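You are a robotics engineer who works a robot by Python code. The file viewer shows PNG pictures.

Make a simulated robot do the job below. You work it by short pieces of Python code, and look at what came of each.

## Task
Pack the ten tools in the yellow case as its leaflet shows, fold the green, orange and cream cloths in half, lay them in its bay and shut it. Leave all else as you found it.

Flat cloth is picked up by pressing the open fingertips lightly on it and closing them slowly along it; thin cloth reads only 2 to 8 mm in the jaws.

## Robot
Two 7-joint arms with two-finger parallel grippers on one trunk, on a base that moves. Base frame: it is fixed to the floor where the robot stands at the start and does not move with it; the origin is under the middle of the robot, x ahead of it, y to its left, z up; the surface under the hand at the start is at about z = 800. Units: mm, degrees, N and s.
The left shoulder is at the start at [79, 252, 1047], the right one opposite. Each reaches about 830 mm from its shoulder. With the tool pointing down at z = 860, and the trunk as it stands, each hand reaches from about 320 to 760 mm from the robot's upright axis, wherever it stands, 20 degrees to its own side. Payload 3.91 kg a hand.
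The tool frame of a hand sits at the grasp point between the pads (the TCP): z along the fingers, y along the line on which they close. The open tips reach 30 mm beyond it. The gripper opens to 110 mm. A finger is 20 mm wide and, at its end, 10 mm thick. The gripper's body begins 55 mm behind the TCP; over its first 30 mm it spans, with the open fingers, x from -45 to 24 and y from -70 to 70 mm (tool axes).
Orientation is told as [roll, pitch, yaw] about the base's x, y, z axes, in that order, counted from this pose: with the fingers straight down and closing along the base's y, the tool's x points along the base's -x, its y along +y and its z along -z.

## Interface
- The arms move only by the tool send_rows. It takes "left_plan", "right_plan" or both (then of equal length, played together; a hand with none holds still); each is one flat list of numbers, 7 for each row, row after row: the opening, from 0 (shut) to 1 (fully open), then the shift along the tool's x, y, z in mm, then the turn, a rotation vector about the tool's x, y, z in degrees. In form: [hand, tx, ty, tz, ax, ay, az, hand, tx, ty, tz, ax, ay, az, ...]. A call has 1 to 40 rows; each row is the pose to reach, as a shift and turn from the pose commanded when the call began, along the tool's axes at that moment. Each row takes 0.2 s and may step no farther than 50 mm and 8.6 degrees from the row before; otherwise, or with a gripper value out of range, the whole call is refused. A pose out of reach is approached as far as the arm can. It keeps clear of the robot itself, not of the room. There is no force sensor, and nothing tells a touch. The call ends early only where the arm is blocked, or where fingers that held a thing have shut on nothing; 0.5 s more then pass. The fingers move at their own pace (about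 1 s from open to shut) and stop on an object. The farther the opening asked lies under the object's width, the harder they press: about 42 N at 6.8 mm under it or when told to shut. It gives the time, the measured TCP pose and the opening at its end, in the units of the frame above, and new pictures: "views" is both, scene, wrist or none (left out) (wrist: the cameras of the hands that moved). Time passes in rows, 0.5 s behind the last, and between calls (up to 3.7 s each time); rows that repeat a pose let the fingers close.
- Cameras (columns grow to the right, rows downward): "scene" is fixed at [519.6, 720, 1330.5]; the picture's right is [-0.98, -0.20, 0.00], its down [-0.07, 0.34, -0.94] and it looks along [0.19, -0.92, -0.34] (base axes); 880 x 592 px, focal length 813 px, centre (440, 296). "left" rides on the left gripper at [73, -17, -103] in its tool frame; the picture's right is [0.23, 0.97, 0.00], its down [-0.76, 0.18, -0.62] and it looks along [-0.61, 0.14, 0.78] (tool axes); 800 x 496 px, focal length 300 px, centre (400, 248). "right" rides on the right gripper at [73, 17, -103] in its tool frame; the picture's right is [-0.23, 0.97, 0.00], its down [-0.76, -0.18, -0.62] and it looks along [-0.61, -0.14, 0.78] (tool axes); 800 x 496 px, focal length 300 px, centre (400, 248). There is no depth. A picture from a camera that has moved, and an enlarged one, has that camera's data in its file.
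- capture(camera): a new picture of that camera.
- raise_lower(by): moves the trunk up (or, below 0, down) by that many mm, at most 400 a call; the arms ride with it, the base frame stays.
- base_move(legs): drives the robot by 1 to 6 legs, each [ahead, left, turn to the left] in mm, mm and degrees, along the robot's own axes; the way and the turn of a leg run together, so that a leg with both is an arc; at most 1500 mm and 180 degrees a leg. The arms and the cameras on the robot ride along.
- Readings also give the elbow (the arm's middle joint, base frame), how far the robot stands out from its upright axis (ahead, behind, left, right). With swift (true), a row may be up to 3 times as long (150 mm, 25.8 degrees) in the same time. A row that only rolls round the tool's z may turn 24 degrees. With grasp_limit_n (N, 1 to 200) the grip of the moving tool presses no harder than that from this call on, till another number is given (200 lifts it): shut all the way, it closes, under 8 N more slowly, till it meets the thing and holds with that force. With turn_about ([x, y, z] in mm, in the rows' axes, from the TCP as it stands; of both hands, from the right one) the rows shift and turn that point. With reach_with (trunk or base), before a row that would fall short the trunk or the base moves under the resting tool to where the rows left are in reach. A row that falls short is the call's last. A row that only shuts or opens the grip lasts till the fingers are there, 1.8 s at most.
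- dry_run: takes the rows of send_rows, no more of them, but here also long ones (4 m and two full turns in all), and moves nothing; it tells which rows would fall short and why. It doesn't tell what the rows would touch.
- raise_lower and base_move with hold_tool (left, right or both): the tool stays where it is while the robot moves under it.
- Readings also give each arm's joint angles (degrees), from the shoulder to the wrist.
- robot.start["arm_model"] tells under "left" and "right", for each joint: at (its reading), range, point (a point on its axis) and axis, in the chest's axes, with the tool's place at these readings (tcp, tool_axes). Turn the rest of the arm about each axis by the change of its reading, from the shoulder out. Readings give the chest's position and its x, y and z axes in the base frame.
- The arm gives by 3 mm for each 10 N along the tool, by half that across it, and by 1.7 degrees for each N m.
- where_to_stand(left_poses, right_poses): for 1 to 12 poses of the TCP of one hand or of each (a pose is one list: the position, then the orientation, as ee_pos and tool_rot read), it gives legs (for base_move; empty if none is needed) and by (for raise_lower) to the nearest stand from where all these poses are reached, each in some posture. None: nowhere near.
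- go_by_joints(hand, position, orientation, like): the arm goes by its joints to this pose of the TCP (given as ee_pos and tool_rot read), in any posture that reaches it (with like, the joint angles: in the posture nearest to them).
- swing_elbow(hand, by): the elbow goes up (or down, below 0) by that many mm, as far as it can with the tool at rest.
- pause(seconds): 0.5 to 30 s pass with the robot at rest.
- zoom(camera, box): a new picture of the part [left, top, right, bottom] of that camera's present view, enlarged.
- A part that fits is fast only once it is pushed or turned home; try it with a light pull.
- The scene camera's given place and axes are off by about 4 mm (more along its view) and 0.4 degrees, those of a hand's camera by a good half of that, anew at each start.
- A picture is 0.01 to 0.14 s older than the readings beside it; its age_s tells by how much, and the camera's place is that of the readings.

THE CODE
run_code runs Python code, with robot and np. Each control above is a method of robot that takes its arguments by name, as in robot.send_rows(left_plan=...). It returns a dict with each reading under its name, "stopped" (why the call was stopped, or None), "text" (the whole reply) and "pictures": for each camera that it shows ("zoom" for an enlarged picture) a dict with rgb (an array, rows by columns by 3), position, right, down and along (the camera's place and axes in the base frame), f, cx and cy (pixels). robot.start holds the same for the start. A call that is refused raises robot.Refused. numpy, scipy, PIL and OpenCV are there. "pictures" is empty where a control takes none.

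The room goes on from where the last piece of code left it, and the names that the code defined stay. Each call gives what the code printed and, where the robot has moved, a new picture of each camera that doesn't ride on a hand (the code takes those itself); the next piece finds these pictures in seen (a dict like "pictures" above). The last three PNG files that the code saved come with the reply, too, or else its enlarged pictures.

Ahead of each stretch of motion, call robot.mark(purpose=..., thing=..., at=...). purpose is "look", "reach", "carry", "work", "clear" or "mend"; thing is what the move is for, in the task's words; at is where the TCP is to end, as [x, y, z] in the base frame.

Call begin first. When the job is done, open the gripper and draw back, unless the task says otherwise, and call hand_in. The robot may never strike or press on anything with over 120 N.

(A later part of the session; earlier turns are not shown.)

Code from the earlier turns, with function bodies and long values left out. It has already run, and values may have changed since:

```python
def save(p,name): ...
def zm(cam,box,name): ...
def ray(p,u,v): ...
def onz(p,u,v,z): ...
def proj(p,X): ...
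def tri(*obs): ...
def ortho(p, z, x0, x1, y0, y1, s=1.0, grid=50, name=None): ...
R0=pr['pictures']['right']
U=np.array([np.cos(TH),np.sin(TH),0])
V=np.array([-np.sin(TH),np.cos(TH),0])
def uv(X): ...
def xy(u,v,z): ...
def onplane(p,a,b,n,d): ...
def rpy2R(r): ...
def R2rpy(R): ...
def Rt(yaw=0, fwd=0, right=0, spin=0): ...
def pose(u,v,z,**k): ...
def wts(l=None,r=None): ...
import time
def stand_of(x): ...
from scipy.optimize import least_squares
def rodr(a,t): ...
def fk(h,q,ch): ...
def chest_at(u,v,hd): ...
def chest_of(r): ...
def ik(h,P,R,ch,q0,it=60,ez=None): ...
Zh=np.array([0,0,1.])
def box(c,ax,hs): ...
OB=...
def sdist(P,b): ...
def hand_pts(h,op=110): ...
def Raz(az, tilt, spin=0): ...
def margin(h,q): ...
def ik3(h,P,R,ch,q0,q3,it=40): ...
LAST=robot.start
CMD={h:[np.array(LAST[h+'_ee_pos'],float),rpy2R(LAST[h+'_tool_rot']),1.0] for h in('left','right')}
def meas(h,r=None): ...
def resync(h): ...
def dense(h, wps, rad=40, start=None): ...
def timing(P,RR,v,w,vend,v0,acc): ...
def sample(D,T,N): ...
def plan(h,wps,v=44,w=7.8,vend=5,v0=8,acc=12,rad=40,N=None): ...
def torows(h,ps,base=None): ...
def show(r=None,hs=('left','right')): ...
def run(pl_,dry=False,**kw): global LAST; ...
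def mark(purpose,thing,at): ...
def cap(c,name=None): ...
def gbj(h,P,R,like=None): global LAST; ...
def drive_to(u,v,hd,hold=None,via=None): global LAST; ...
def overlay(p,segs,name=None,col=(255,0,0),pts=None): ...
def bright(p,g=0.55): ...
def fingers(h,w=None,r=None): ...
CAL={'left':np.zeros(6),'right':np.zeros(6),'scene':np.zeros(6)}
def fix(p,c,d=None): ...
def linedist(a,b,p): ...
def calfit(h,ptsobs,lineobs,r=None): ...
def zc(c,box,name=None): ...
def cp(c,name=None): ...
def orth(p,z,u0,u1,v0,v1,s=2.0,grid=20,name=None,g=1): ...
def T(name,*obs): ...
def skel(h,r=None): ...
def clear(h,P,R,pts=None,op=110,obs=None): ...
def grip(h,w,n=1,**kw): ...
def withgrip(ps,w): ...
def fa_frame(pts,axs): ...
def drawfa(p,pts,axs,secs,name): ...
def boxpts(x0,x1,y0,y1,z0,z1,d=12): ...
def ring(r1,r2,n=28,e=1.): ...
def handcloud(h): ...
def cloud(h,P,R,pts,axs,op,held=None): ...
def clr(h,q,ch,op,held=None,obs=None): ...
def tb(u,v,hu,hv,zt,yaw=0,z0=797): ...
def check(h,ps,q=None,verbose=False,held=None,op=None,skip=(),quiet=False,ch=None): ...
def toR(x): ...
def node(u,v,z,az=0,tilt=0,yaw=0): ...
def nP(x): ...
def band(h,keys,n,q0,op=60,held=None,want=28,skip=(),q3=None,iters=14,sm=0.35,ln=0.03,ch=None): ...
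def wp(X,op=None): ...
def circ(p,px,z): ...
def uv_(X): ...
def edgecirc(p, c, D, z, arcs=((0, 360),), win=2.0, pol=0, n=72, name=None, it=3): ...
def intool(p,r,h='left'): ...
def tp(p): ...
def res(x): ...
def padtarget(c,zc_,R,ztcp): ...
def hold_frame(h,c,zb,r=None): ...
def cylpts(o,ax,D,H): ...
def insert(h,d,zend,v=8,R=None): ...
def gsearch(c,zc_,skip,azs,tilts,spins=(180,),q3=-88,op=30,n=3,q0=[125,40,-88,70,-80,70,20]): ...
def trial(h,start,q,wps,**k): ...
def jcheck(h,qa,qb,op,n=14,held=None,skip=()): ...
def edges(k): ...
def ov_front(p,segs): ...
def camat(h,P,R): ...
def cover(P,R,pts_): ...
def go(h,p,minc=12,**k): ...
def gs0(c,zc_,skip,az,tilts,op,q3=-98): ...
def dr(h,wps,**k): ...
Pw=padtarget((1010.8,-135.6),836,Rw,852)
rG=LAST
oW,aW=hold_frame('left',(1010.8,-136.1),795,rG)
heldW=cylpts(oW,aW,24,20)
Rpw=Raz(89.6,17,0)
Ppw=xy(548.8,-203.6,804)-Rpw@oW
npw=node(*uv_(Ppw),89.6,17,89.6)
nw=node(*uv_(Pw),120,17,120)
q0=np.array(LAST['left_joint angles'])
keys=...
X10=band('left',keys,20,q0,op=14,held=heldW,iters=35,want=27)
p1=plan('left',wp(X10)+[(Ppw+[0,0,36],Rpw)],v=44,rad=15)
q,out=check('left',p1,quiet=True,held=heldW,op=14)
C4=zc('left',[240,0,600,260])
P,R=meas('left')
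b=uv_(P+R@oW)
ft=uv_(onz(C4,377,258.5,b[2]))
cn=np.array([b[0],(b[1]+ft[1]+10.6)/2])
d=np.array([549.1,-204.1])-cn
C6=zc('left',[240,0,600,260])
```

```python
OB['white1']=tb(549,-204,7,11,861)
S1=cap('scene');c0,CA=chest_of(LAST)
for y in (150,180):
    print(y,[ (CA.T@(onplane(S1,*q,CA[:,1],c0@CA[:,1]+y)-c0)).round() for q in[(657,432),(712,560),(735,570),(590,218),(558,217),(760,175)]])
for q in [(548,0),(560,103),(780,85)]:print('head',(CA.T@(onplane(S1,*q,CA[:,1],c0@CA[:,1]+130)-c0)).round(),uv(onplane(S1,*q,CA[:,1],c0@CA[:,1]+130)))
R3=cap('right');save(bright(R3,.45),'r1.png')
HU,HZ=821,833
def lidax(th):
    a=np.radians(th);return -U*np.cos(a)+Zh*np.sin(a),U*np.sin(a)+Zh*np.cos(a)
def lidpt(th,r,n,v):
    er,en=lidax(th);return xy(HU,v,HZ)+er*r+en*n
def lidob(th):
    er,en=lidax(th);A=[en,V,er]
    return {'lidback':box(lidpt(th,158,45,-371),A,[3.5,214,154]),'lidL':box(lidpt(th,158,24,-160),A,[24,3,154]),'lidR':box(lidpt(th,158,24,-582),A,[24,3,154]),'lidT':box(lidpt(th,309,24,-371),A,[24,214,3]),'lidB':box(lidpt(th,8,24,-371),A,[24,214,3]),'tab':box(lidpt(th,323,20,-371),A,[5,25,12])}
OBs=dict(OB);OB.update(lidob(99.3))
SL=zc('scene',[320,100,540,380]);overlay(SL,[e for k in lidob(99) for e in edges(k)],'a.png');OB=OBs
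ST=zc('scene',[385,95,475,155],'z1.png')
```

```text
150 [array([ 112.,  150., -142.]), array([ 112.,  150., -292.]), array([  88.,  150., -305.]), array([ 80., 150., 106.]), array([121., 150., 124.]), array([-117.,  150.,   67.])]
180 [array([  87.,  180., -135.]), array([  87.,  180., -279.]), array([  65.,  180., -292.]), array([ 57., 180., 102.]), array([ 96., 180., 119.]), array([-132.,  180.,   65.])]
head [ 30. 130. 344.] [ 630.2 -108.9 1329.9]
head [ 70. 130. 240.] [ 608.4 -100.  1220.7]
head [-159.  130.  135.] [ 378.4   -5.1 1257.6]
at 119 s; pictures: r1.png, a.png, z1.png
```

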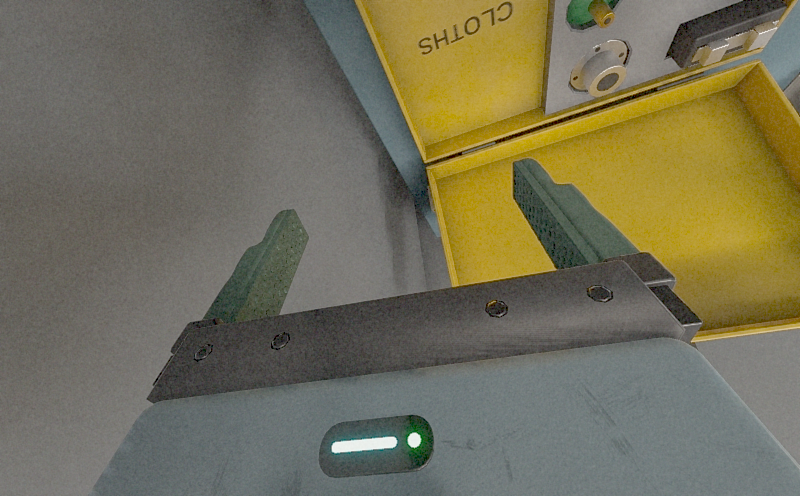

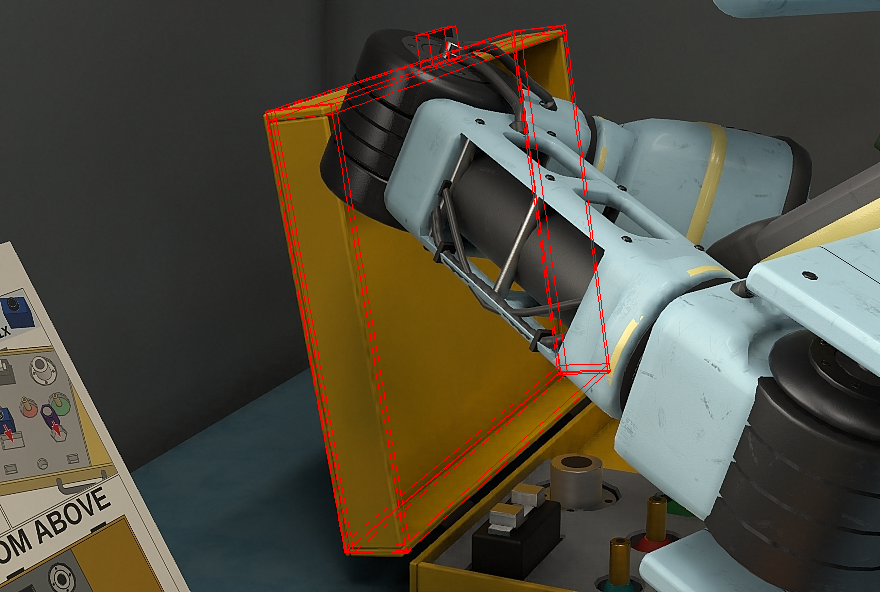

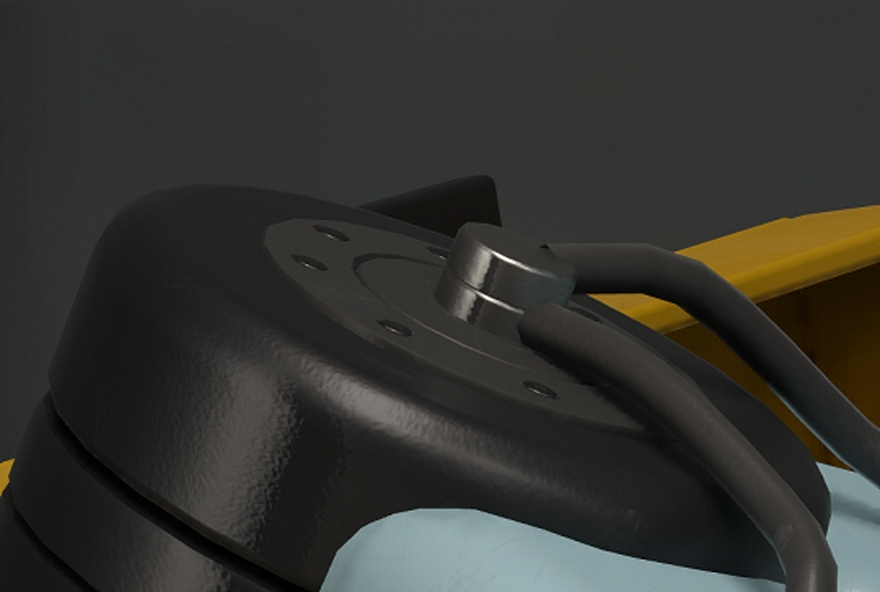

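```python
def chestbox(ch):return box(ch[0]+ch[1]@np.array([-10,0,-90.]),ch[1].T,[135,175,220])
def headbox(ch):return box(ch[0]+ch[1][:,0]*150*1.19*0+np.array([0,0,260.])+ch[1][:,0]*np.array([1,1,0])/0.837*130,[ch[1][:,0]*np.array([1,1,0])/0.837,ch[1][:,1],Zh],[115,130,110])
def lidcloud(th):
    return np.array([lidpt(th,r,n,v) for v in np.linspace(-585,-157,20) for r,n in((312,0),(312,48),(250,48))]+[lidpt(th,336,20,v) for v in(-346,-371,-396)])
def cage(th,r=160,phi=0,vt=-176):
    er,en=lidax(th);a=np.radians(phi);z=-V*np.cos(a)-er*np.sin(a);x=er*np.cos(a)-V*np.sin(a);y=np.cross(z,x)
    return lidpt(th,r,24,vt)-z*30,np.array([x,y,z]).T
wall={'wall':OB['wall']}
res=[]
for stand in [(320,-50,-22),(330,-20,-15),(340,-60,-10),(330,-20,-5),(350,-20,0),(350,20,-10),(310,-60,-30)]:
    ch=chest_at(*stand);cb=chestbox(ch)
    print(stand,'lid-chest',[round(sdist(lidcloud(t),cb).min()) for t in(50,40,30,20)])
    for th in (35,25):
      obs=dict(lidob(th),**wall);best=[]
      for tilt in (15,22,30):
        R=Raz(5,tilt,180);P=xy(929,-582,835)-R[:,2]*20
        for q0_,q3s in(([140,20,120,70,60,60,0],(100,120,140)),([-20,130,60,70,120,-70,100],(20,50,80))):
            for q3 in q3s:
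                q,e,pts=ik3('right',P,R,ch,q0_,q3)
                if e<1:best.append((clr('right',q,ch,36,obs=obs),tilt,q.round().astype(int).tolist()))
      best.sort(reverse=True);print('   ',th,best[:2])
```

```text
(320, -50, -22) lid-chest [84, 73, 69, 70]
    35 [((2.6, 'lidback'), 30, [140, -12, 140, 55, 77, 51, -70]), ((-12.4, 'lidback'), 22, [138, -9, 140, 44, 63, 57, -55])]
    25 [((20.0, 'lidback'), 22, [138, -9, 140, 44, 63, 57, -55]), ((10.9, 'lidback'), 22, [132, -14, 120, 44, 82, 65, -58])]
(330, -20, -15) lid-chest [82, 69, 65, 65]
    35 [((9.7, 'tab'), 22, [142, -1, 140, 56, 64, 55, -66]), ((5.0, 'lidback'), 30, [144, -2, 140, 65, 78, 51, -80])]
    25 [((31.2, 'lidback'), 15, [139, 1, 140, 46, 54, 61, -55]), ((20.0, 'lidback'), 22, [142, -1, 140, 56, 64, 55, -66])]
(340, -60, -10) lid-chest [60, 49, 45, 45]
    35 [((17.9, 'lidback'), 22, [149, -3, 140, 75, 70, 50, -76]), ((17.9, 'lidback'), 22, [-23, 143, 20, 75, 140, -36, 168])]
    25 [((31.2, 'lidback'), 15, [148, -2, 140, 67, 58, 54, -64]), ((25.1, 'lidback'), 15, [138, -10, 120, 67, 79, 66, -69])]
(330, -20, -5) lid-chest [68, 56, 51, 51]
    35 [((28.6, 'tab'), 15, [-26, 137, 20, 63, 141, -50, 162]), ((17.9, 'lidback'), 22, [150, 9, 140, 70, 63, 49, -76])]
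    25 [((31.2, 'lidback'), 15, [148, 9, 140, 63, 53, 54, -65]), ((31.2, 'lidback'), 15, [-26, 137, 20, 63, 141, -50, 162])]
(350, -20, 0) lid-chest [41, 30, 25, 25]
    35 [((21.0, 'tab'), 15, [-16, 123, 20, 75, 124, -51, 171]), ((17.9, 'lidback'), 22, [157, 16, 140, 81, 61, 44, -83])]
    25 [((18.6, 'lidback'), 22, [157, 16, 140, 81, 61, 44, -83]), ((17.0, 'lidback'), 15, [155, 15, 140, 75, 50, 48, -71])]
(350, 20, -10) lid-chest [64, 53, 48, 48]
    35 [((17.9, 'lidback'), 22, [-28, 139, 20, 61, 149, -43, 152]), ((15.8, 'tab'), 15, [-31, 143, 20, 53, 151, -53, 152])]
    25 [((31.2, 'lidback'), 15, [144, 10, 140, 53, 52, 59, -63]), ((31.2, 'lidback'), 15, [-31, 143, 20, 53, 151, -53, 152])]
(310, -60, -30) lid-chest [83, 73, 70, 73]
    35 [((-39.6, 'lidback'), 30, [131, -14, 140, 30, 67, 55, -51]), ((-51.2, 'lidT'), 30, [128, -17, 120, 30, 86, 60, -53])]
    25 [((-9.2, 'lidback'), 30, [131, -14, 140, 30, 67, 55, -51]), ((-22.2, 'lidback'), 30, [128, -17, 120, 30, 86, 60, -53])]
at 119 s; pictures: none, as the robot has not moved
```

```python
def relocate(P,R,stand):
    # where a pose that rides with the robot ends up at another stand
    c0,A0=chest_of(LAST);c1,A1=chest_at(*stand);T=A1@A0.T;return c1+T@(P-c0),T@R
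def unreloc(P,R,stand):
    c0,A0=chest_of(LAST);c1,A1=chest_at(*stand);T=A0@A1.T;return c0+T@(P-c1),T@R
def seq(h,ps,q,ch,obsf,op):
    out=[]
    for i,(P,R,o) in enumerate(ps):
        q,e,pts=ik(h,P,R,ch,q);out.append((clr(h,q,ch,op,obs=obsf(i)),round(e,1),q.round().astype(int).tolist()))
    return q,out
for B in [(335,-20,-5),(335,-50,-5)]:
    ch=chest_at(*B);print(B)
    P1,R1_=xy(600,-200,950),Rt(yaw=90,right=5)
    q,e,_=ik('left',P1,R1_,chest_of(LAST),np.array(LAST['left_joint angles']))
    Ps,Rs=relocate(P1,R1_,B);print(uv(Ps))
    Pc,Rc=cage(99.3)
    p=trial('left',[Ps,Rs,.3],q,[(xy(760,-50,990),Raz(-88,50,180)),(Pc+V*55,Rc),(Pc,Rc)],v=60,w=12)
    q,out=seq('left',p,q,ch,lambda i:{k:OB[k] for k in('leaflet','lidback','lidL')},70);print([(o[0][0],o[2][5]) for o in out],out[-1])
    q,out=seq('left',[(*cage(t),0) for t in range(99,20,-10)],q,ch,lambda i:{k:OB[k] for k in('leaflet','rimL','black')},52)
    for o in out[::2]:print('   ',o)
    qr=np.array(LAST['right_joint angles']);Ps,Rs=relocate(*meas('right'),B)
    for th,tilt in((30,10),(25,10),(25,14)):
        R=Raz(5,tilt,0);P=xy(929,-582,835)-R[:,2]*20
        p=trial('right',[Ps,Rs,1],qr,[(xy(760,-500,1215),Raz(0,25,0)),(xy(900,-575,1050),Raz(3,15,0)),(P+[0,0,50],R),(P,R)],v=60)
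        q,out=seq('right',p,qr,ch,lambda i:dict(lidob(th),**wall),40);print(th,tilt,[o[0][0] for o in out],max(o[1] for o in out),out[-1])
```

```text
(335, -20, -5)
[619.8 -10.4 949.9]
[(180.1, 79), (173.4, 77), (164.1, 73), (152.9, 68), (129.9, 60), (101.9, 52), (76.6, 42), (59.2, 34), (47.7, 30), (37.4, 30), (14.6, 29), (8.8, 28), (8.8, 27)] ((8.8, 'lidback'), np.float64(0.0), [96, 24, -64, 96, -57, 27, -44])
    ((43.1, 'leaflet'), np.float64(0.0), [96, 24, -64, 96, -57, 27, -45])
    ((96.9, 'leaflet'), np.float64(0.0), [99, 29, -70, 109, -70, 18, -48])
    ((94.1, 'black'), np.float64(0.0), [104, 32, -81, 119, -107, 7, -28])
    ((76.4, 'black'), np.float64(0.0), [90, 31, -75, 127, -131, 14, -35])
30 10 [54.4, 54.4, 54.4, 54.4, 54.4, 54.4, 54.4, 54.4, 50.4, 46.3, 42.7, 39.8, 34.6, 26.0] 0.0 ((26.0, 'lidback'), np.float64(0.0), [-28, 139, 23, 59, 140, -57, -18])
25 10 [49.1, 49.1, 49.1, 49.1, 49.1, 49.1, 49.1, 49.1, 49.1, 45.2, 41.4, 38.9, 37.7, 31.0] 0.0 ((31.0, 'lidback'), np.float64(0.0), [-28, 139, 23, 59, 140, -57, -18])
25 14 [49.1, 49.1, 49.1, 49.1, 49.1, 49.1, 49.1, 49.1, 49.1, 46.1, 42.8, 40.6, 30.6, 20.6] 0.0 ((20.6, 'lidback'), np.float64(0.0), [-26, 136, 22, 64, 138, -51, -17])
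(335, -50, -5)
[619.8 -40.4 949.9]
[(172.9, 79), (166.0, 77), (156.4, 73), (145.3, 68), (122.1, 61), (98.4, 52), (75.9, 43), (59.2, 35), (47.7, 31), (37.4, 31), (14.6, 30), (8.8, 28), (8.8, 28)] ((8.8, 'lidback'), np.float64(0.0), [96, 29, -64, 99, -52, 28, -48])
    ((43.1, 'leaflet'), np.float64(0.0), [96, 29, -64, 99, -52, 28, -48])
    ((96.9, 'leaflet'), np.float64(0.0), [97, 33, -68, 112, -64, 19, -53])
    ((94.1, 'black'), np.float64(0.0), [104, 38, -81, 122, -84, 6, -51])
    ((76.4, 'black'), np.float64(0.0), [90, 36, -74, 130, -121, 13, -44])
30 10 [44.5, 44.5, 44.5, 44.5, 44.5, 44.5, 44.5, 44.5, 44.5, 42.6, 38.9, 36.7, 35.2, 26.0] 0.0 ((26.0, 'lidback'), np.float64(0.0), [-26, 140, 22, 65, 138, -54, -12])
25 10 [38.8, 38.8, 38.8, 38.8, 38.8, 38.8, 38.8, 38.8, 38.8, 38.8, 37.7, 35.3, 34.0, 31.0] 0.0 ((31.0, 'lidback'), np.float64(0.0), [-26, 140, 22, 65, 138, -54, -12])
25 14 [38.8, 38.8, 38.8, 38.8, 38.8, 38.8, 38.8, 38.8, 38.8, 38.8, 38.8, 37.1, 30.2, 20.6] 0.0 ((20.6, 'lidback'), np.float64(0.0), [-23, 138, 21, 70, 136, -49, -11])
at 119 s; pictures: none, as the robot has not moved
```

```python
B=(335,-20,-5);ch=chest_at(*B)
P1,R1_=xy(610,-195,945),Rt(yaw=90,right=0)
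qL,e,_=ik('left',P1,R1_,chest_of(LAST),np.array(LAST['left_joint angles']));Ps,Rs=relocate(P1,R1_,B)
for r_,phi in((190,-18),(200,-25),(170,-12)):
    Pc,Rc=cage(99.3,r_,phi)
    p=trial('left',[Ps,Rs,.3],qL,[(xy(760,-50,990),Raz(-88,55,180)),(Pc-Rc[:,2]*55,Rc),(Pc,Rc)],v=60,w=12)
    q,out=seq('left',p,qL,ch,lambda i:{k:OB[k] for k in('leaflet','lidback','lidL')},70);print(r_,phi,[(o[0][0],o[2][5]) for o in out],out[-1])
    q,out=seq('left',[(*cage(t,r_,phi),0) for t in range(98,20,-10)],q,ch,lambda i:{**{k:OB[k] for k in('leaflet','rimL','black')},'table':tb(800,0,350,700,797,z0=760)},52)
    print('   ',[(o[0],o[2][4:]) for o in out],out[-1][2])
R=Raz(5,10,0);P=xy(929,-582,835)-R[:,2]*20
print(dr('right',[unreloc(*w_,B) for w_ in[(xy(740,-500,1225),Raz(0,25,0)),(xy(900,-575,1050),Raz(3,15,0)),(P+[0,0,50],R),(P,R),(P+[0,0,80],R),(xy(800,-560,1100),R),(xy(550,-500,1130),Raz(0,10,0))]]))
```

```text
190 -18 [(168.9, 78), (164.0, 75), (157.6, 72), (150.5, 66), (131.0, 58), (104.3, 48), (80.9, 38), (63.6, 29), (53.0, 23), (43.5, 24), (33.3, 28), (12.3, 29), (8.9, 27), (8.9, 26)] ((8.9, 'lidback'), np.float64(0.0), [81, 16, -49, 95, -49, 26, -63])
    [((-25.1, 'table'), [-50, 26, -63]), ((-31.4, 'table'), [-53, 27, -69]), ((-38.6, 'table'), [-57, 28, -75]), ((-46.6, 'table'), [-60, 29, -82]), ((-55.4, 'table'), [-64, 30, -89]), ((-64.7, 'table'), [-68, 32, -97]), ((-74.0, 'table'), [-71, 33, -106]), ((-82.9, 'table'), [-74, 35, -115])] [66, 20, -54, 120, -74, 35, -115]
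200 -25 [(169.0, 78), (164.3, 76), (158.1, 72), (151.3, 67), (134.9, 59), (108.6, 50), (85.6, 40), (68.0, 30), (56.7, 23), (47.9, 22), (37.4, 25), (28.1, 29), (10.0, 31), (8.9, 29), (8.9, 28)] ((8.9, 'lidback'), np.float64(0.0), [76, 11, -43, 93, -47, 28, -70])
    [((-50.3, 'table'), [-48, 28, -71]), ((-57.3, 'table'), [-50, 31, -77]), ((-64.9, 'table'), [-53, 33, -83]), ((-72.7, 'table'), [-56, 35, -90]), ((-80.5, 'table'), [-59, 38, -97]), ((-88.2, 'table'), [-63, 41, -105]), ((-85.8, 'table'), [-66, 44, -113]), ((-79.5, 'table'), [-69, 46, -122])] [61, 15, -48, 116, -69, 46, -122]
170 -12 [(169.0, 78), (164.4, 76), (158.3, 72), (151.5, 67), (136.0, 59), (109.7, 51), (85.6, 41), (66.3, 31), (54.5, 25), (45.7, 25), (34.6, 28), (12.3, 28), (8.8, 27), (8.8, 26)] ((8.8, 'lidback'), np.float64(0.0), [85, 19, -54, 95, -51, 26, -58])
    [((-7.7, 'table'), [-52, 26, -59]), ((-12.1, 'table'), [-56, 25, -64]), ((-17.4, 'table'), [-60, 25, -70]), ((-23.8, 'table'), [-64, 24, -76]), ((-31.5, 'table'), [-68, 24, -83]), ((-40.5, 'table'), [-72, 25, -90]), ((-50.5, 'table'), [-76, 26, -99]), ((-60.8, 'table'), [-79, 27, -109])] [71, 25, -60, 121, -79, 27, -109]
every row is in reach
at 119 s; pictures: scene
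```

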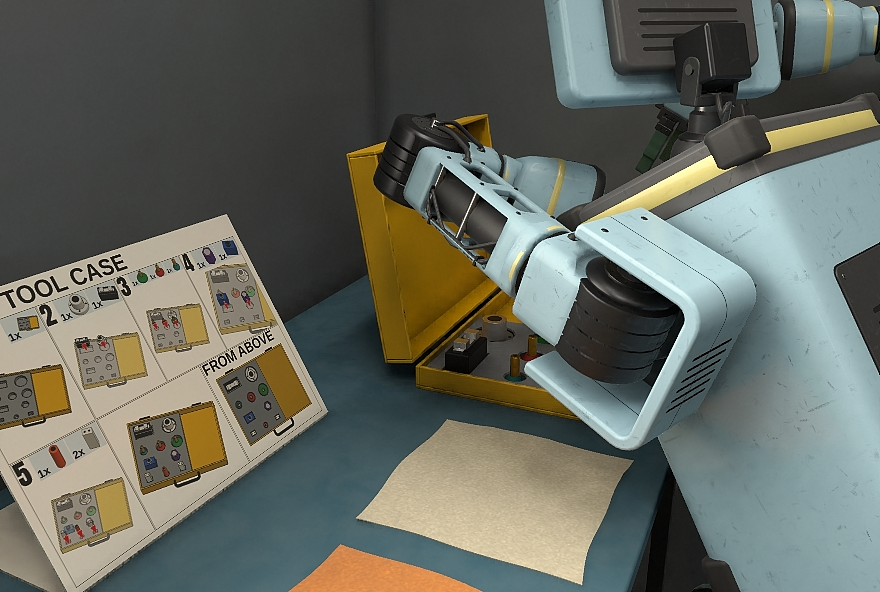

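```python
OB['table']=tb(792,100,349,727,796,z0=760)
for r_,phi in((170,25),(170,35),(190,30)):
    Pc,Rc=cage(99.3,r_,phi,-175)
    p=trial('left',[Ps,Rs,.3],qL,[(xy(760,-50,1010),Raz(-88,40,180)),(Pc+V*55,Rc),(Pc,Rc)],v=60,w=12)
    q,out=seq('left',p,qL,ch,lambda i:{k:OB[k] for k in('leaflet','lidback','lidL','table')},70);print(r_,phi,[(o[0][0],o[2][5]) for o in out],out[-1])
    ths=list(range(98,20,-10))+[28]+list(range(38,100,20))
    q,out=seq('left',[(*cage(t,r_,phi,-175),0) for t in ths],q,ch,lambda i:{k:OB[k] for k in('leaflet','rimL','black','table')},52)
    print('   ',[(o[0],o[2][5]) for o in out],out[7][2],out[-1][2])
```

```text
170 25 [(122.3, 78), (128.6, 77), (138.4, 74), (135.4, 70), (113.4, 63), (77.5, 56), (53.1, 50), (36.2, 47), (12.1, 46), (8.8, 45), (8.8, 45)] ((8.8, 'lidback'), np.float64(0.0), [117, 23, -74, 90, -65, 45, -23])
    [((65.4, 'leaflet'), 44), ((102.2, 'leaflet'), 36), ((125.7, 'black'), 30), ((115.6, 'black'), 31), ((103.8, 'black'), 38), ((94.1, 'black'), 46), ((87.3, 'black'), 55), ((-80.9, 'table'), 65), ((-68.2, 'table'), 68), ((-71.7, 'table'), 76), ((-72.0, 'table'), 87), ((-37.2, 'table'), 93), ((-4.6, 'table'), 96)] [64, 12, -60, 142, -163, 65, -40] [84, -12, -15, 92, -118, 96, -24]
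170 35 [(122.2, 78), (128.3, 77), (137.7, 74), (136.6, 70), (117.0, 64), (77.6, 58), (51.9, 55), (33.4, 55), (10.6, 55), (8.8, 54), (8.8, 54)] ((8.8, 'lidback'), np.float64(0.0), [123, 19, -76, 85, -65, 54, -20])
    [((73.9, 'leaflet'), 53), ((112.3, 'leaflet'), 46), ((126.8, 'black'), 40), ((116.6, 'black'), 39), ((104.8, 'black'), 46), ((95.1, 'black'), 56), ((88.4, 'black'), 66), ((30.1, 'rimL'), 77), ((31.0, 'rimL'), 77), ((88.4, 'black'), 64), ((104.8, 'black'), 40), ((126.8, 'black'), 23), ((73.9, 'leaflet'), 44)] [129, 11, -106, 143, -163, 77, 34] [134, 21, -92, 87, -51, 44, -27]
190 30 [(122.2, 78), (128.4, 77), (138.0, 74), (136.0, 70), (115.3, 64), (77.4, 57), (52.3, 54), (34.6, 53), (11.4, 52), (8.9, 51), (8.9, 51)] ((8.9, 'lidback'), np.float64(0.0), [122, 20, -74, 86, -64, 51, -21])
    [((76.5, 'leaflet'), 50), ((117.1, 'leaflet'), 42), ((141.2, 'table'), 36), ((134.7, 'black'), 36), ((123.2, 'black'), 43), ((113.9, 'black'), 53), ((103.4, 'rimL'), 63), ((28.4, 'rimL'), 74), ((30.9, 'rimL'), 75), ((64.9, 'table'), 71), ((103.9, 'table'), 62), ((120.9, 'table'), 58), ((76.5, 'leaflet'), 63)] [108, 16, -93, 143, -163, 74, 12] [110, 16, -57, 88, -81, 63, -16]
at 119 s; pictures: none, as the robot has not moved
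```

```python
def cg(t,r_,p0,p1_):return cage(t,r_,p1_+(p0-p1_)*(t-28)/71.3,-175)
for r_,p0,p1_ in((150,25,5),(150,20,10),(150,30,10),(170,25,0),(140,15,15)):
    Pc,Rc=cg(99.3,r_,p0,p1_)
    p=trial('left',[Ps,Rs,.3],qL,[(xy(760,-50,1010),Raz(-88,40,180)),(Pc+V*55,Rc),(Pc,Rc)],v=60,w=12)
    q,out=seq('left',p,qL,ch,lambda i:{k:OB[k] for k in('leaflet','table')},70);print(r_,p0,p1_,out[-1])
    ths=list(np.linspace(99,28,15))+list(np.linspace(28,99,15))
    q,out=seq('left',[(*cg(t,r_,p0,p1_),0) for t in ths],q,ch,lambda i:{k:OB[k] for k in('leaflet','rimL','black','table')},52)
    print('   ',min(o[0] for o in out),[o[2][5] for o in out[:15:2]],out[14][2],out[-1][2])
```

```text
150 25 5 ((54.3, 'leaflet'), np.float64(0.0), [115, 23, -75, 91, -66, 43, -24])
    (21.7, 'table') [43, 34, 25, 22, 24, 25, 22, 19] [91, 31, -81, 130, -163, 19, -17] [118, 24, -79, 92, -62, 40, -26]
150 20 10 ((50.6, 'leaflet'), np.float64(0.0), [111, 24, -73, 93, -66, 39, -26])
    (4.2, 'table') [39, 31, 23, 22, 26, 28, 29, 28] [87, 30, -77, 133, -163, 28, -19] [110, 24, -72, 93, -68, 40, -26]
150 30 10 ((58.3, 'leaflet'), np.float64(0.0), [118, 22, -76, 89, -67, 47, -22])
    (4.2, 'table') [47, 38, 30, 27, 30, 31, 30, 28] [87, 30, -77, 133, -163, 28, -19] [112, 20, -68, 90, -74, 53, -19]
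170 25 0 ((60.7, 'leaflet'), np.float64(0.0), [117, 23, -74, 90, -65, 45, -23])
    (29.5, 'table') [44, 34, 25, 21, 23, 22, 19, 13] [92, 32, -83, 130, -163, 13, -16] [122, 24, -81, 91, -58, 40, -27]
140 15 15 ((44.0, 'leaflet'), np.float64(0.0), [107, 25, -72, 95, -65, 35, -31])
    (-13.9, 'table') [34, 28, 21, 20, 26, 30, 33, 36] [83, 27, -74, 134, -163, 36, -22] [102, 23, -65, 95, -72, 39, -27]
at 119 s; pictures: none, as the robot has not moved
```

```python
for r_,p0,p1_,q3 in((170,0,0,-130),(170,0,0,-140),(170,10,0,-130),(180,5,-5,-125),(150,10,10,-135)):
    Pc,Rc=cg(99.3,r_,p0,p1_)
    qc,e,pts=ik3('left',Pc+V*55,Rc,ch,[140,25,q3,100,10,45,-60],q3);print(r_,p0,p1_,qc.round(),round(e),uv(pts[3]))
    ths=list(np.linspace(99,28,15))+list(np.linspace(28,99,15))
    q,out=seq('left',[(Pc,Rc,0)]+[(*cg(t,r_,p0,p1_),0) for t in ths],qc,ch,lambda i:{k:OB[k] for k in('leaflet','rimL','black','table')},52)
    print('   ',min(o[0] for o in out),[o[2][5] for o in out[:16:3]],out[0][2],out[15][2],out[-1][2])
```

```text
170 0 0 [ 146.   28. -130.  100.   66.   38. -136.] 0 [ 736.2  333.5 1146.2]
    (44.9, 'leaflet') [35, 29, 8, -4, -10, -13] [143, 21, -125, 96, 70, 35, -139] [99, 32, -89, 130, -5, -13, -171] [128, 27, -105, 96, 40, 21, -120]
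170 0 0 [ 152.   22. -140.  100.   75.   46. -140.] 0 [ 732.2  306.1 1179.2]
    (44.9, 'leaflet') [43, 39, 59, 76, 92, 99] [149, 15, -135, 96, 80, 43, -142] [169, -22, -146, 127, 117, 99, -171] [155, 8, -146, 96, 90, 53, -144]
170 10 0 [ 150.   27. -130.   99.   51.   33. -119.] 0 [ 728.4  330.1 1170. ]
    (50.2, 'leaflet') [29, 18, 1, -10, -13, -13] [147, 20, -126, 95, 54, 29, -120] [99, 32, -89, 130, -5, -13, -171] [144, 22, -121, 95, 46, 25, -114]
180 5 -5 [ 146.   30. -125.  100.   52.   32. -122.] 0 [ 732.   343.  1147.7]
    (50.4, 'leaflet') [28, 19, 5, -5, -7, -6] [143, 23, -121, 95, 55, 28, -124] [97, 32, -88, 129, -6, -6, -171] [137, 25, -112, 95, 41, 23, -114]
150 10 10 [ 151.   25. -135.  100.   59.   36. -127.] 0 [ 730.7  317.9 1174.6]
    (43.9, 'leaflet') [32, 22, -1, -16, -23, -27] [148, 18, -130, 95, 63, 32, -128] [101, 31, -91, 133, -4, -27, -171] [143, 21, -123, 95, 51, 26, -121]
at 119 s; pictures: none, as the robot has not moved
```

```python
FL=np.diag([-1,-1,1.])
def cg(t,r_,p0,p1_,fl=0):
    P,R=cage(t,r_,p1_+(p0-p1_)*(t-28)/71.3,-175);return P,(R@FL if fl else R)
t0=time.time();res=[]
ob2={k:OB[k] for k in('leaflet','table')}
for B in[(335,-20,-5),(335,-60,-8),(315,-50,-5)]:
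  ch=chest_at(*B)
  for fl in(0,1):
    for r_ in(130,180):
      for p0,p1_ in((30,0),(30,-15),(15,-15),(0,-20),(35,15),(20,25)):
        for q3,q5 in((-80,-60),(-100,-30),(-135,60),(-145,70)):
            Pc,Rc=cg(99.3,r_,p0,p1_,fl)
            q,e,pts=ik3('left',Pc,Rc,ch,[130,25,q3,95,q5,40,-70-q5+180*fl],q3,it=60)
            if e>1 or margin('left',q)<8:continue
            qs_=q.copy();mm=99;m6=99;ez=9999;ok=True
            for t in np.linspace(99,28,9):
                q,e,pts=ik('left',*cg(t,r_,p0,p1_,fl),ch,q,it=25);mm=min(mm,margin('left',q));m6=min(m6,abs(q[5]) if q[5]*qs_[5]>0 else 0);ez=min(ez,pts[3][2])
                if e>1 or mm<6:ok=False;break
            if ok:res.append((min(mm,m6,(ez-860)/4),B,fl,r_,p0,p1_,qs_.round().astype(int).tolist(),q.round().astype(int).tolist(),int(ez)))
res.sort(reverse=True)
for r in res[:14]:print(r)
print(time.time()-t0)
```

```text
(12, (335, -20, -5), 1, 180, 0, -20, [150, 16, -135, 96, 80, 43, 39], [135, 17, -131, 117, 77, 48, -58], 1095)
(12, (335, -20, -5), 1, 130, 0, -20, [144, 16, -135, 96, 80, 43, 33], [131, 17, -131, 107, 67, 50, -48], 1074)
(12, (335, -60, -8), 1, 180, 0, -20, [151, 28, -135, 103, 73, 40, 40], [131, 32, -127, 124, 66, 41, -55], 1067)
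(12, (335, -60, -8), 1, 130, 0, -20, [144, 28, -135, 103, 74, 41, 33], [129, 31, -128, 113, 58, 46, -46], 1056)
(12, (315, -50, -5), 1, 180, 0, -20, [149, 20, -135, 93, 71, 44, 46], [131, 26, -126, 116, 63, 43, -48], 1069)
(12, (315, -50, -5), 1, 130, 15, -15, [150, 19, -135, 93, 53, 35, 61], [112, 33, -105, 110, 34, 29, -25], 981)
(12, (315, -50, -5), 1, 130, 0, -20, [143, 20, -135, 94, 72, 44, 39], [128, 24, -127, 106, 56, 48, -40], 1057)
(np.float64(10.84714786368585), (335, -20, -5), 1, 130, 15, -15, [151, 14, -135, 95, 62, 32, 55], [114, 28, -108, 111, 49, 27, -39], 990)
(np.float64(10.548124500423256), (335, -60, -8), 1, 130, 0, -20, [119, 39, -100, 103, 27, 21, 65], [91, 39, -82, 113, -5, 29, 6], 902)
(np.float64(9.874384349448178), (315, -50, -5), 1, 130, 0, -20, [119, 31, -100, 94, 23, 24, 70], [93, 32, -81, 106, -8, 33, 10], 899)
(np.float64(9.555691229353481), (335, -60, -8), 1, 130, 15, -15, [151, 26, -135, 102, 55, 30, 56], [108, 40, -102, 118, 34, 25, -28], 970)
(np.float64(9.537831752041342), (335, -20, -5), 1, 130, 0, -20, [119, 28, -100, 96, 30, 20, 63], [94, 28, -84, 107, -5, 28, 6], 898)
(np.float64(9.52847211426959), (315, -50, -5), 1, 180, 0, -20, [125, 31, -100, 93, 22, 24, 77], [91, 34, -80, 116, -12, 24, 15], 898)
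(np.float64(9.514447686699896), (335, -60, -8), 1, 180, 0, -20, [126, 39, -100, 103, 25, 20, 73], [89, 40, -80, 124, -12, 21, 12], 898)
3.427666664123535
at 119 s; pictures: none, as the robot has not moved
```

```python
B=(330,-35,-5);ch=chest_at(*B)
CG=lambda t:cg(t,175,-3,-17,0)
Pc,Rc=CG(99.3);Ppre=Pc+V*50
qpre,e,pts=ik3('left',Ppre,Rc,ch,[150,20,-135,98,-105,-43,42],-133);print(qpre.round(),e,uv(pts[3]))
obsA={k:b for k,b in OB.items()};obsA['chest']=chestbox(ch)
P1,R1_=xy(640,-190,960),Rt(yaw=90,right=10)
qL,e,_=ik('left',P1,R1_,chest_of(LAST),np.array(LAST['left_joint angles']));print(qL.round())
for t in np.linspace(0,1,9):
    q=qL+(qpre-qL)*t;print(uv(fk('left',q,ch)[0]),clr('left',q,ch,70,obs=OB))
ths=list(np.linspace(99,28,15))+list(np.linspace(28,99,15))
q,out=seq('left',[(Pc,Rc,0)]+[(*CG(t),0) for t in ths],qpre,ch,lambda i:{k:OB[k] for k in('leaflet','rimL','black','table')},52)
print(min(o[0] for o in out),out[0][2],out[15][2],out[-1][2])
qr=np.array(LAST['right_joint angles']);Ps,Rs=relocate(*meas('right'),B);print(uv(Ps))
R=Raz(5,10,0);P=xy(929,-582,835)-R[:,2]*20
wpsR=[(xy(740,-500,1225),Raz(0,25,0)),(xy(900,-575,1050),Raz(3,15,0)),(P+[0,0,50],R),(P,R),(P+[0,0,80],R),(xy(800,-560,1100),R),(xy(530,-490,1130),Raz(0,10,0))]
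p=trial('right',[Ps,Rs,1],qr,wpsR,v=60);q,out=seq('right',p,qr,ch,lambda i:dict(lidob(28),**wall),40);print([o[0][0] for o in out],max(o[1] for o in out),out[-1])
print(dr('right',[unreloc(*w_,B) for w_ in wpsR]))
print('lid-chest',[round(sdist(lidcloud(t),chestbox(ch)).min()) for t in(50,40,28)])
```

```text
[ 147.   28. -133.  100. -111.  -43.   41.] 0.029143727671456104 [ 730.   318.4 1149.8]
[153.  20. -93. 134. -72.  83.  43.]
[650.   -3.9 959.9] (126.5, 'table')
[673.  -51.9 948.1] (114.5, 'rimL')
[704.4 -93.2 945.4] (91.7, 'lidL')
[ 741.1 -124.2  950. ] (53.7, 'lidL')
[ 779.1 -142.8  959.6] (11.9, 'lidL')
[ 814.2 -148.2  971.6] (-2.6, 'lidL')
[ 842.9 -141.2  983.7] (-3.7, 'lidback')
[ 862.7 -123.   993.8] (7.0, 'lidback')
[ 872.7  -95.  1000.3] (31.7, 'lidback')
(45.2, 'leaflet') [144, 21, -129, 96, -106, -40, 39] [127, 26, -121, 119, -112, -35, -55] [144, 22, -129, 96, -106, -40, 38]
[ 686.8 -382.8 1100. ]
[50.2, 50.2, 50.2, 50.2, 50.2, 50.2, 50.2, 50.2, 50.2, 48.7, 44.2, 40.1, 41.5, 46.8, 50.2, 50.2, 50.2, 50.2, 50.2, 50.2, 50.2, 50.2, 50.2, 50.2] 0.0 ((50.2, 'tab'), np.float64(0.0), [84, 135, -16, 125, 137, -95, 9])
every row is in reach
lid-chest [67, 55, 49]
at 119 s; pictures: scene
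```

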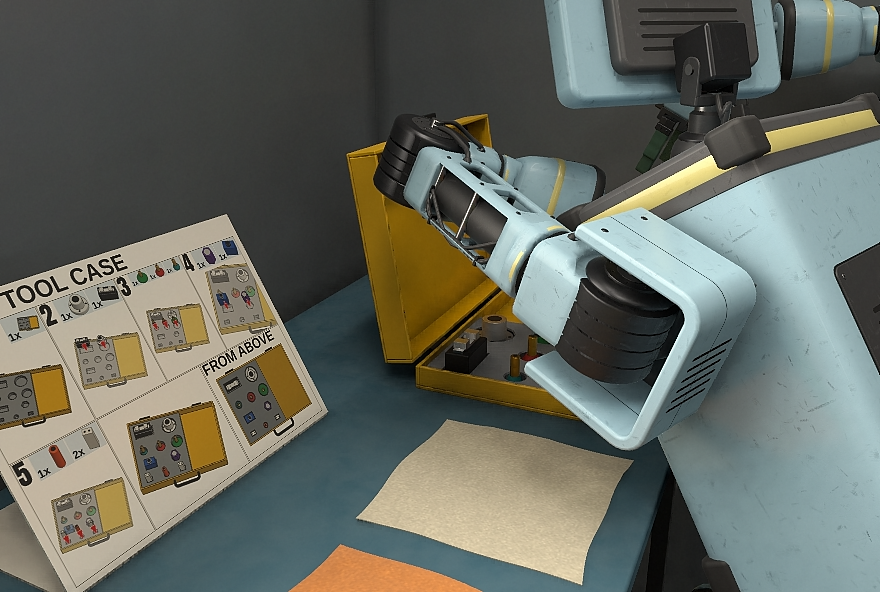

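```python
mark('clear','the first white tool',xy(640,-190,960))
grip('left',28)
p1=plan('left',[(CMD['left'][0]+xy(0,-4,58),None,28),(P1,R1_,70)],v=40,rad=30)
go('left',p1,skip=['white1'])
mark('reach','the lid',xy(650,-4,960))
r=drive_to(*B)
L10=cp('left');R4=cap('right');save(bright(L10,.6),'l1.png');save(bright(R4,.6),'r1.png')
```

```text
left uv [ 549.2 -208.7  860.7] err [-0.3  0.4  0. ] 0.22 grip 28.4 q [142, -2, -102, 126, -67, 80, 52] elbow [ 772.9  -79.7 1146.9]
rows 7 clear ((12.3, 'rimF'), 0) err 0.0 margin 10
left uv [ 640.2 -190.2  960.4] err [ 0.1 -0.3  0.4] 0.22 grip 69.8 q [138, 20, -80, 134, -77, 98, 47] elbow [ 816.3   37.  1132.1]
legs [[-18.7  90.2  17.1]]
stopped None stand [328.2 -33.3   0. ] -5.1
left uv [648.4  -3.7 960.3] err [0. 0. 0.] 0.0 grip 69.8 q [138, 20, -80, 134, -77, 98, 47] elbow [ 750.2  265.2 1132.1]
right uv [ 682.5 -382.9 1099.9] err [0. 0. 0.] 0.0 grip 110.2 q [50, 134, 10, 129, 132, -60, 22] elbow [ 321.2 -520.2 1281.9]
at 124 s; pictures: scene, l1.png, r1.png
```

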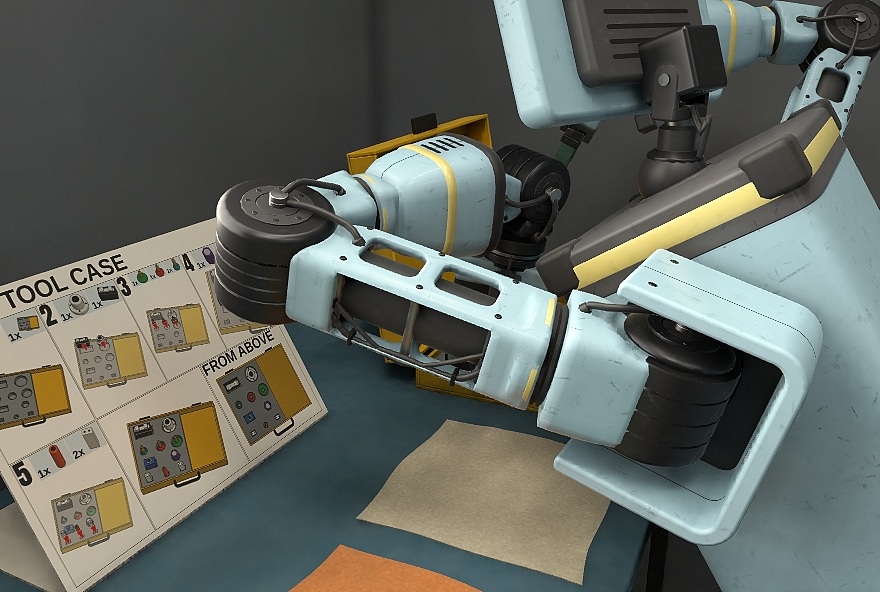

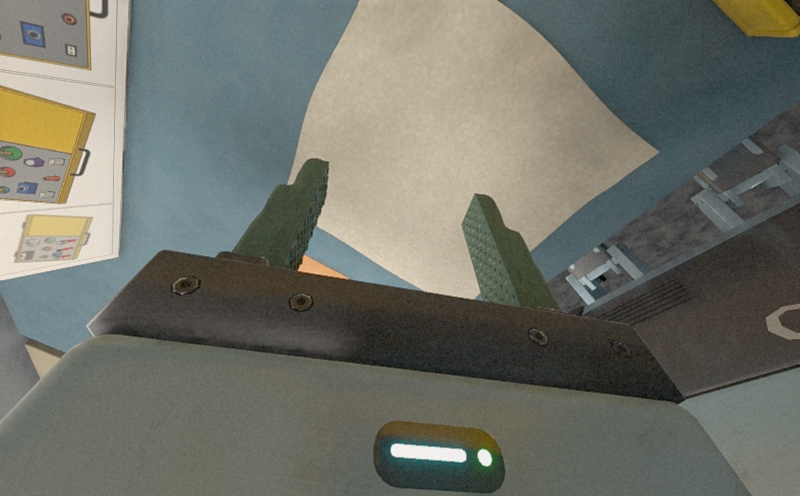

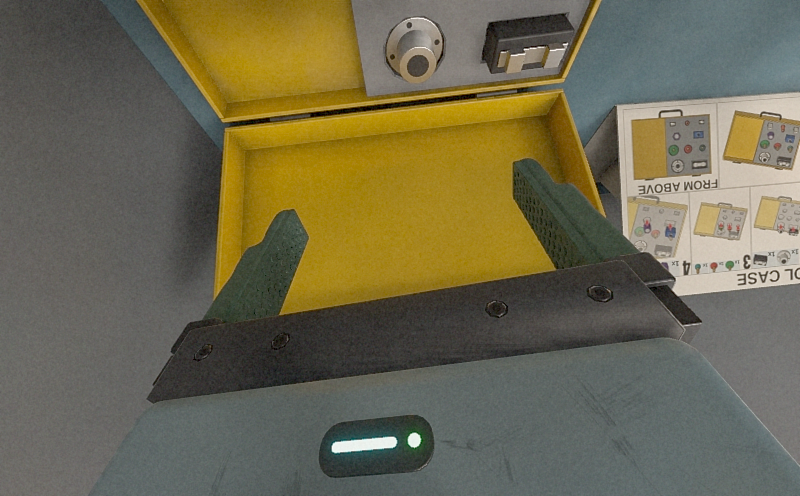

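```python
ra=robot.zoom(camera='right',box=[220,190,353,290])['pictures']['zoom'];rb=robot.zoom(camera='right',box=[480,140,613,240])['pictures']['zoom'];r_r=LAST
save(bright(ra,.5),'z1.png');save(bright(rb,.5),'z2.png')
ch=chest_of(LAST);qL=np.array(LAST['left_joint angles'])
Pj=Pc+V*120-U*25
qj,e,pts=ik3('left',Pj,Rc,ch,qpre,-133);print(qj.round(),e)
o=jcheck('left',qL,qj,70,n=20);print(min(o),[x[1] for x in o[::3]])
q,out=seq('left',[(Pc+V*s,Rc,0) for s in(90,60,30,0)]+[(*CG(t),0) for t in ths],qj,ch,lambda i:{k:OB[k] for k in('leaflet','rimL','black','table')},52)
print(min(o[0] for o in out),out[3][2],out[18][2],out[-1][2],[o[2][5] for o in out[::3]])
```

```text
[ 148.   42. -133.  109. -122.  -41.   45.] 0.0003030094546379468
((24.0, 'lidL'), [797.0, -115.0, 957.0]) [[649.0, -4.0, 960.0], [676.0, -55.0, 941.0], [719.0, -95.0, 937.0], [767.0, -114.0, 946.0], [810.0, -111.0, 963.0], [839.0, -87.0, 982.0], [849.0, -43.0, 997.0]]
(40.6, 'leaflet') [140, 24, -123, 96, -112, -35, 41] [118, 31, -110, 119, -124, -27, -46] [140, 24, -123, 96, -112, -35, 41] [-42, -35, -31, -28, -26, -26, -27, -26, -26, -27, -30, -35]
at 124 s; pictures: z1.png, z2.png
```

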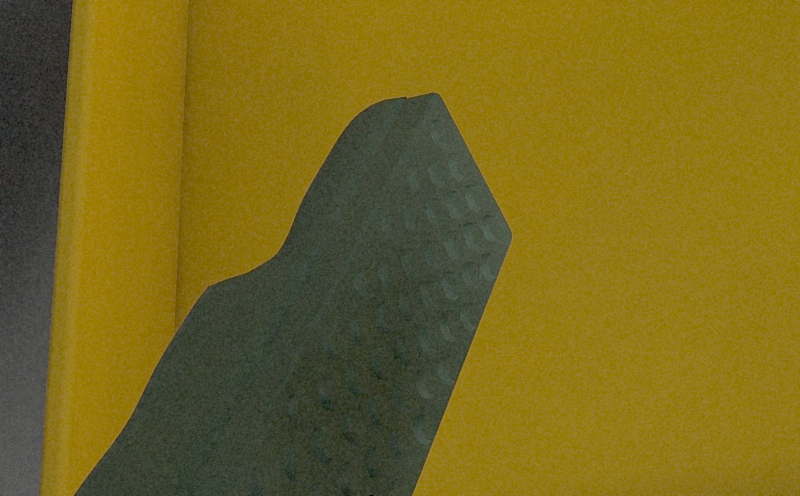

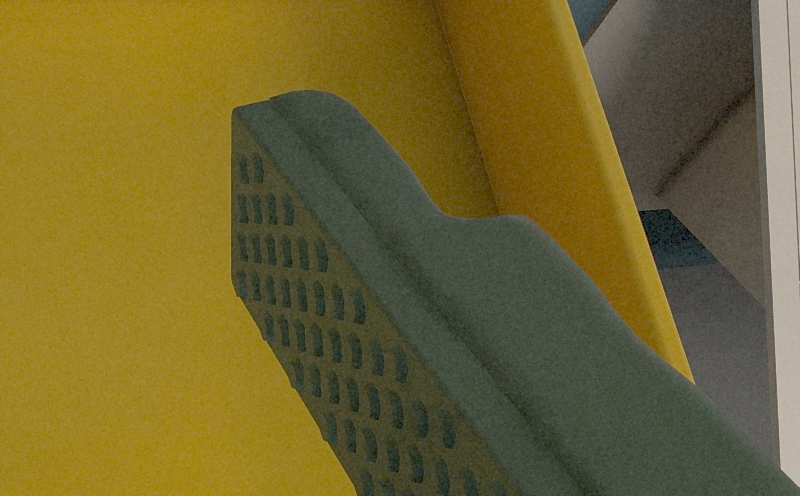

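```python
mr=np.array([intool(ra,r_r,'right'),intool(R0,robot.start,'right')]).mean(0);print(mr.round(3))
def tpr(p):return dict(position=mr[:3],right=mr[3:6],down=mr[6:9],along=mr[9:],f=p['f'],cx=p['cx'],cy=p['cy'])
obsR=[(ra,10,-1,55.1,(439,92)),(ra,-10,-1,55.1,(513,236)),(rb,10,1,55.1,(232,108)),(rb,-10,1,55.1,(232,284))]
def resR(x):
    o=[]
    for p,xx,s_,w,q in obsR:o+=list((proj(fix(tpr(p),'right',x),np.array([xx*.982,s_*(w+.96),30]))-q)/1.5)
    return np.r_[o,x[:3]/2,x[3:6]/.2]
s2=least_squares(resR,np.zeros(6));print(s2.x.round(2),s2.fun.round(1));CAL['right']=s2.x
Pj=Pc+V*150-U*35
qj,e,pts=ik3('left',Pj,Rc,ch,qpre,-137);print(qj.round(),e)
o=jcheck('left',qL,qj,70,n=20);print(min(o))
assert min(o)[0][0]>30
mark('reach','the lid',Pc)
gbj('left',Pj,Rc,qj)
L11=cp('left');overlay(bright(L11,.7),ov_front(L11,edges('lidL')),'l1.png')
```

```text
[  72.862   16.056 -103.215   -0.227    0.974   -0.002   -0.761   -0.178   -0.624   -0.608   -0.14     0.782]
[-0.41 -1.23 -5.65  0.05 -0.01  0.06] [-0.7 -0.3  0.6  0.2  0.1 -0.4  0.1  0.5 -0.2 -0.6 -2.8  0.3 -0.   0.3]
[ 151.   46. -137.  112. -125.  -43.   47.] 0.0010531007247081695
((41.6, 'lidL'), [801.0, -98.0, 957.0])
left uv [ 837.7    5.5 1001.1] err [0.1 0.6 0.8] 0.23 grip 69.8 q [150, 47, -135, 112, -126, -42, 48] elbow [ 678.   416.4 1137. ]
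at 128 s; pictures: scene, l1.png
```

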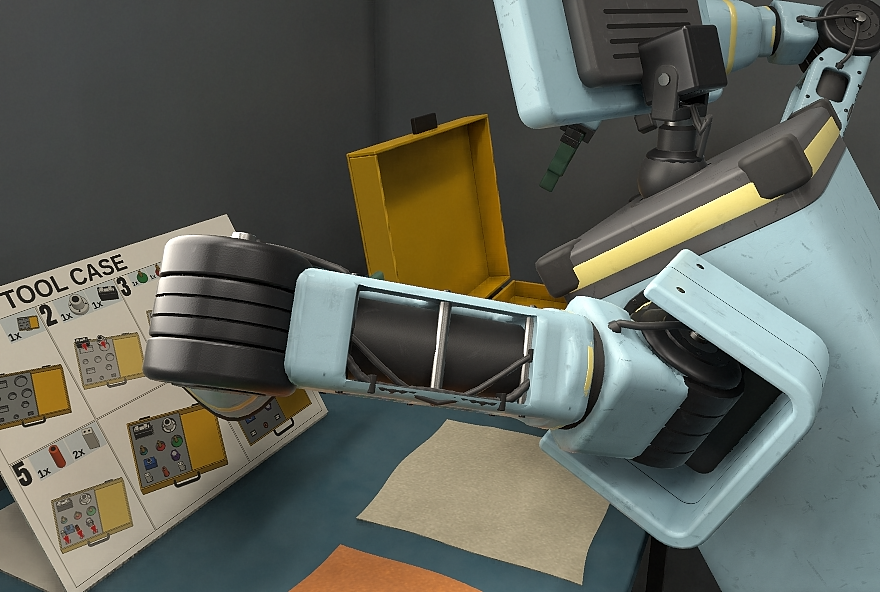

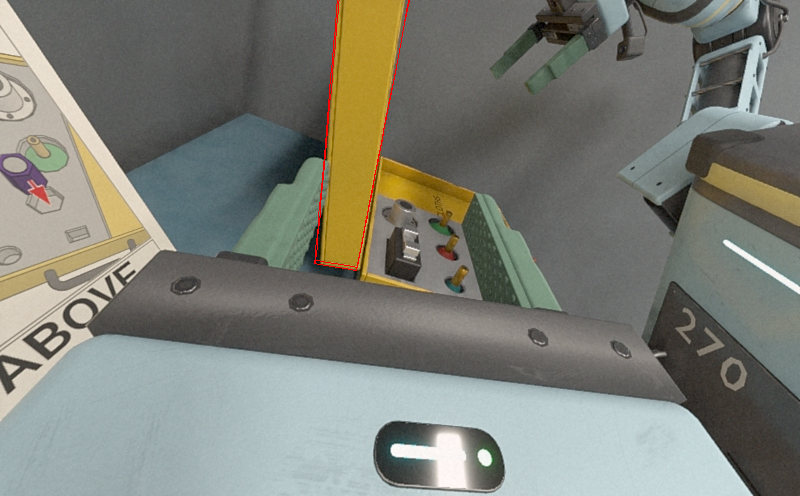

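```python
def plan2(wl,wr,**k):
    n=max(len(plan('left',wl,**k)),len(plan('right',wr,**k)))
    return {'left':plan('left',wl,N=n,**k),'right':plan('right',wr,N=n,**k)}
Pwait,Rwait=xy(750,-505,1228),Raz(2,22,0)
pp=plan2([(Pc+V*70,Rc,70),(Pc,Rc,70)],[(Pwait,Rwait,40)],v=30,rad=40,vend=3)
for h in pp:check(h,pp[h])
print(run(pp,dry=True))
run(pp)
L12=zc('left',[230,60,560,290]);overlay(bright(L12,.7),ov_front(L12,[e for k in('lidL',) for e in edges(k)]),'l1.png')
ra2=robot.zoom(camera='right',box=[290,170,423,270])['pictures']['zoom'];rb2=robot.zoom(camera='right',box=[400,150,533,250])['pictures']['zoom'];r_r2=LAST
overlay(bright(fix(ra2,'right'),.5),fingers('right',LAST['right_grip_width']+1.9),'z1.png');overlay(bright(fix(rb2,'right'),.5),fingers('right',LAST['right_grip_width']+1.9),'z2.png')
```

```text
rows 8 min clear ((8.9, 'lidback'), 6) max err 0.0 min margin 13 end q [139, 25, -122, 96, -114, -35, 42] elbow [ 746.2  296.8 1117.6]
rows 8 min clear ((118.5, 'lidT'), 5) max err 0.0 min margin 8 end q [35, 139, 15, 85, 139, -83, 1] elbow [ 387.1 -505.2 1303.4]
every row is in reach
left uv [ 872.5 -145.1 1000.3] err [-0.2 -0.   0. ] 0.28 grip 69.8 q [136, 26, -117, 96, -120, -31, 45] elbow [ 747.6  305.6 1101.1]
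right uv [ 749.9 -503.9 1228.4] err [0.1 1.1 0.4] 0.36 grip 40.3 q [32, 133, 24, 86, 132, -87, 6] elbow [ 394.2 -527.1 1283. ]
at 130 s; pictures: scene, l1.png, z1.png, z2.png
```

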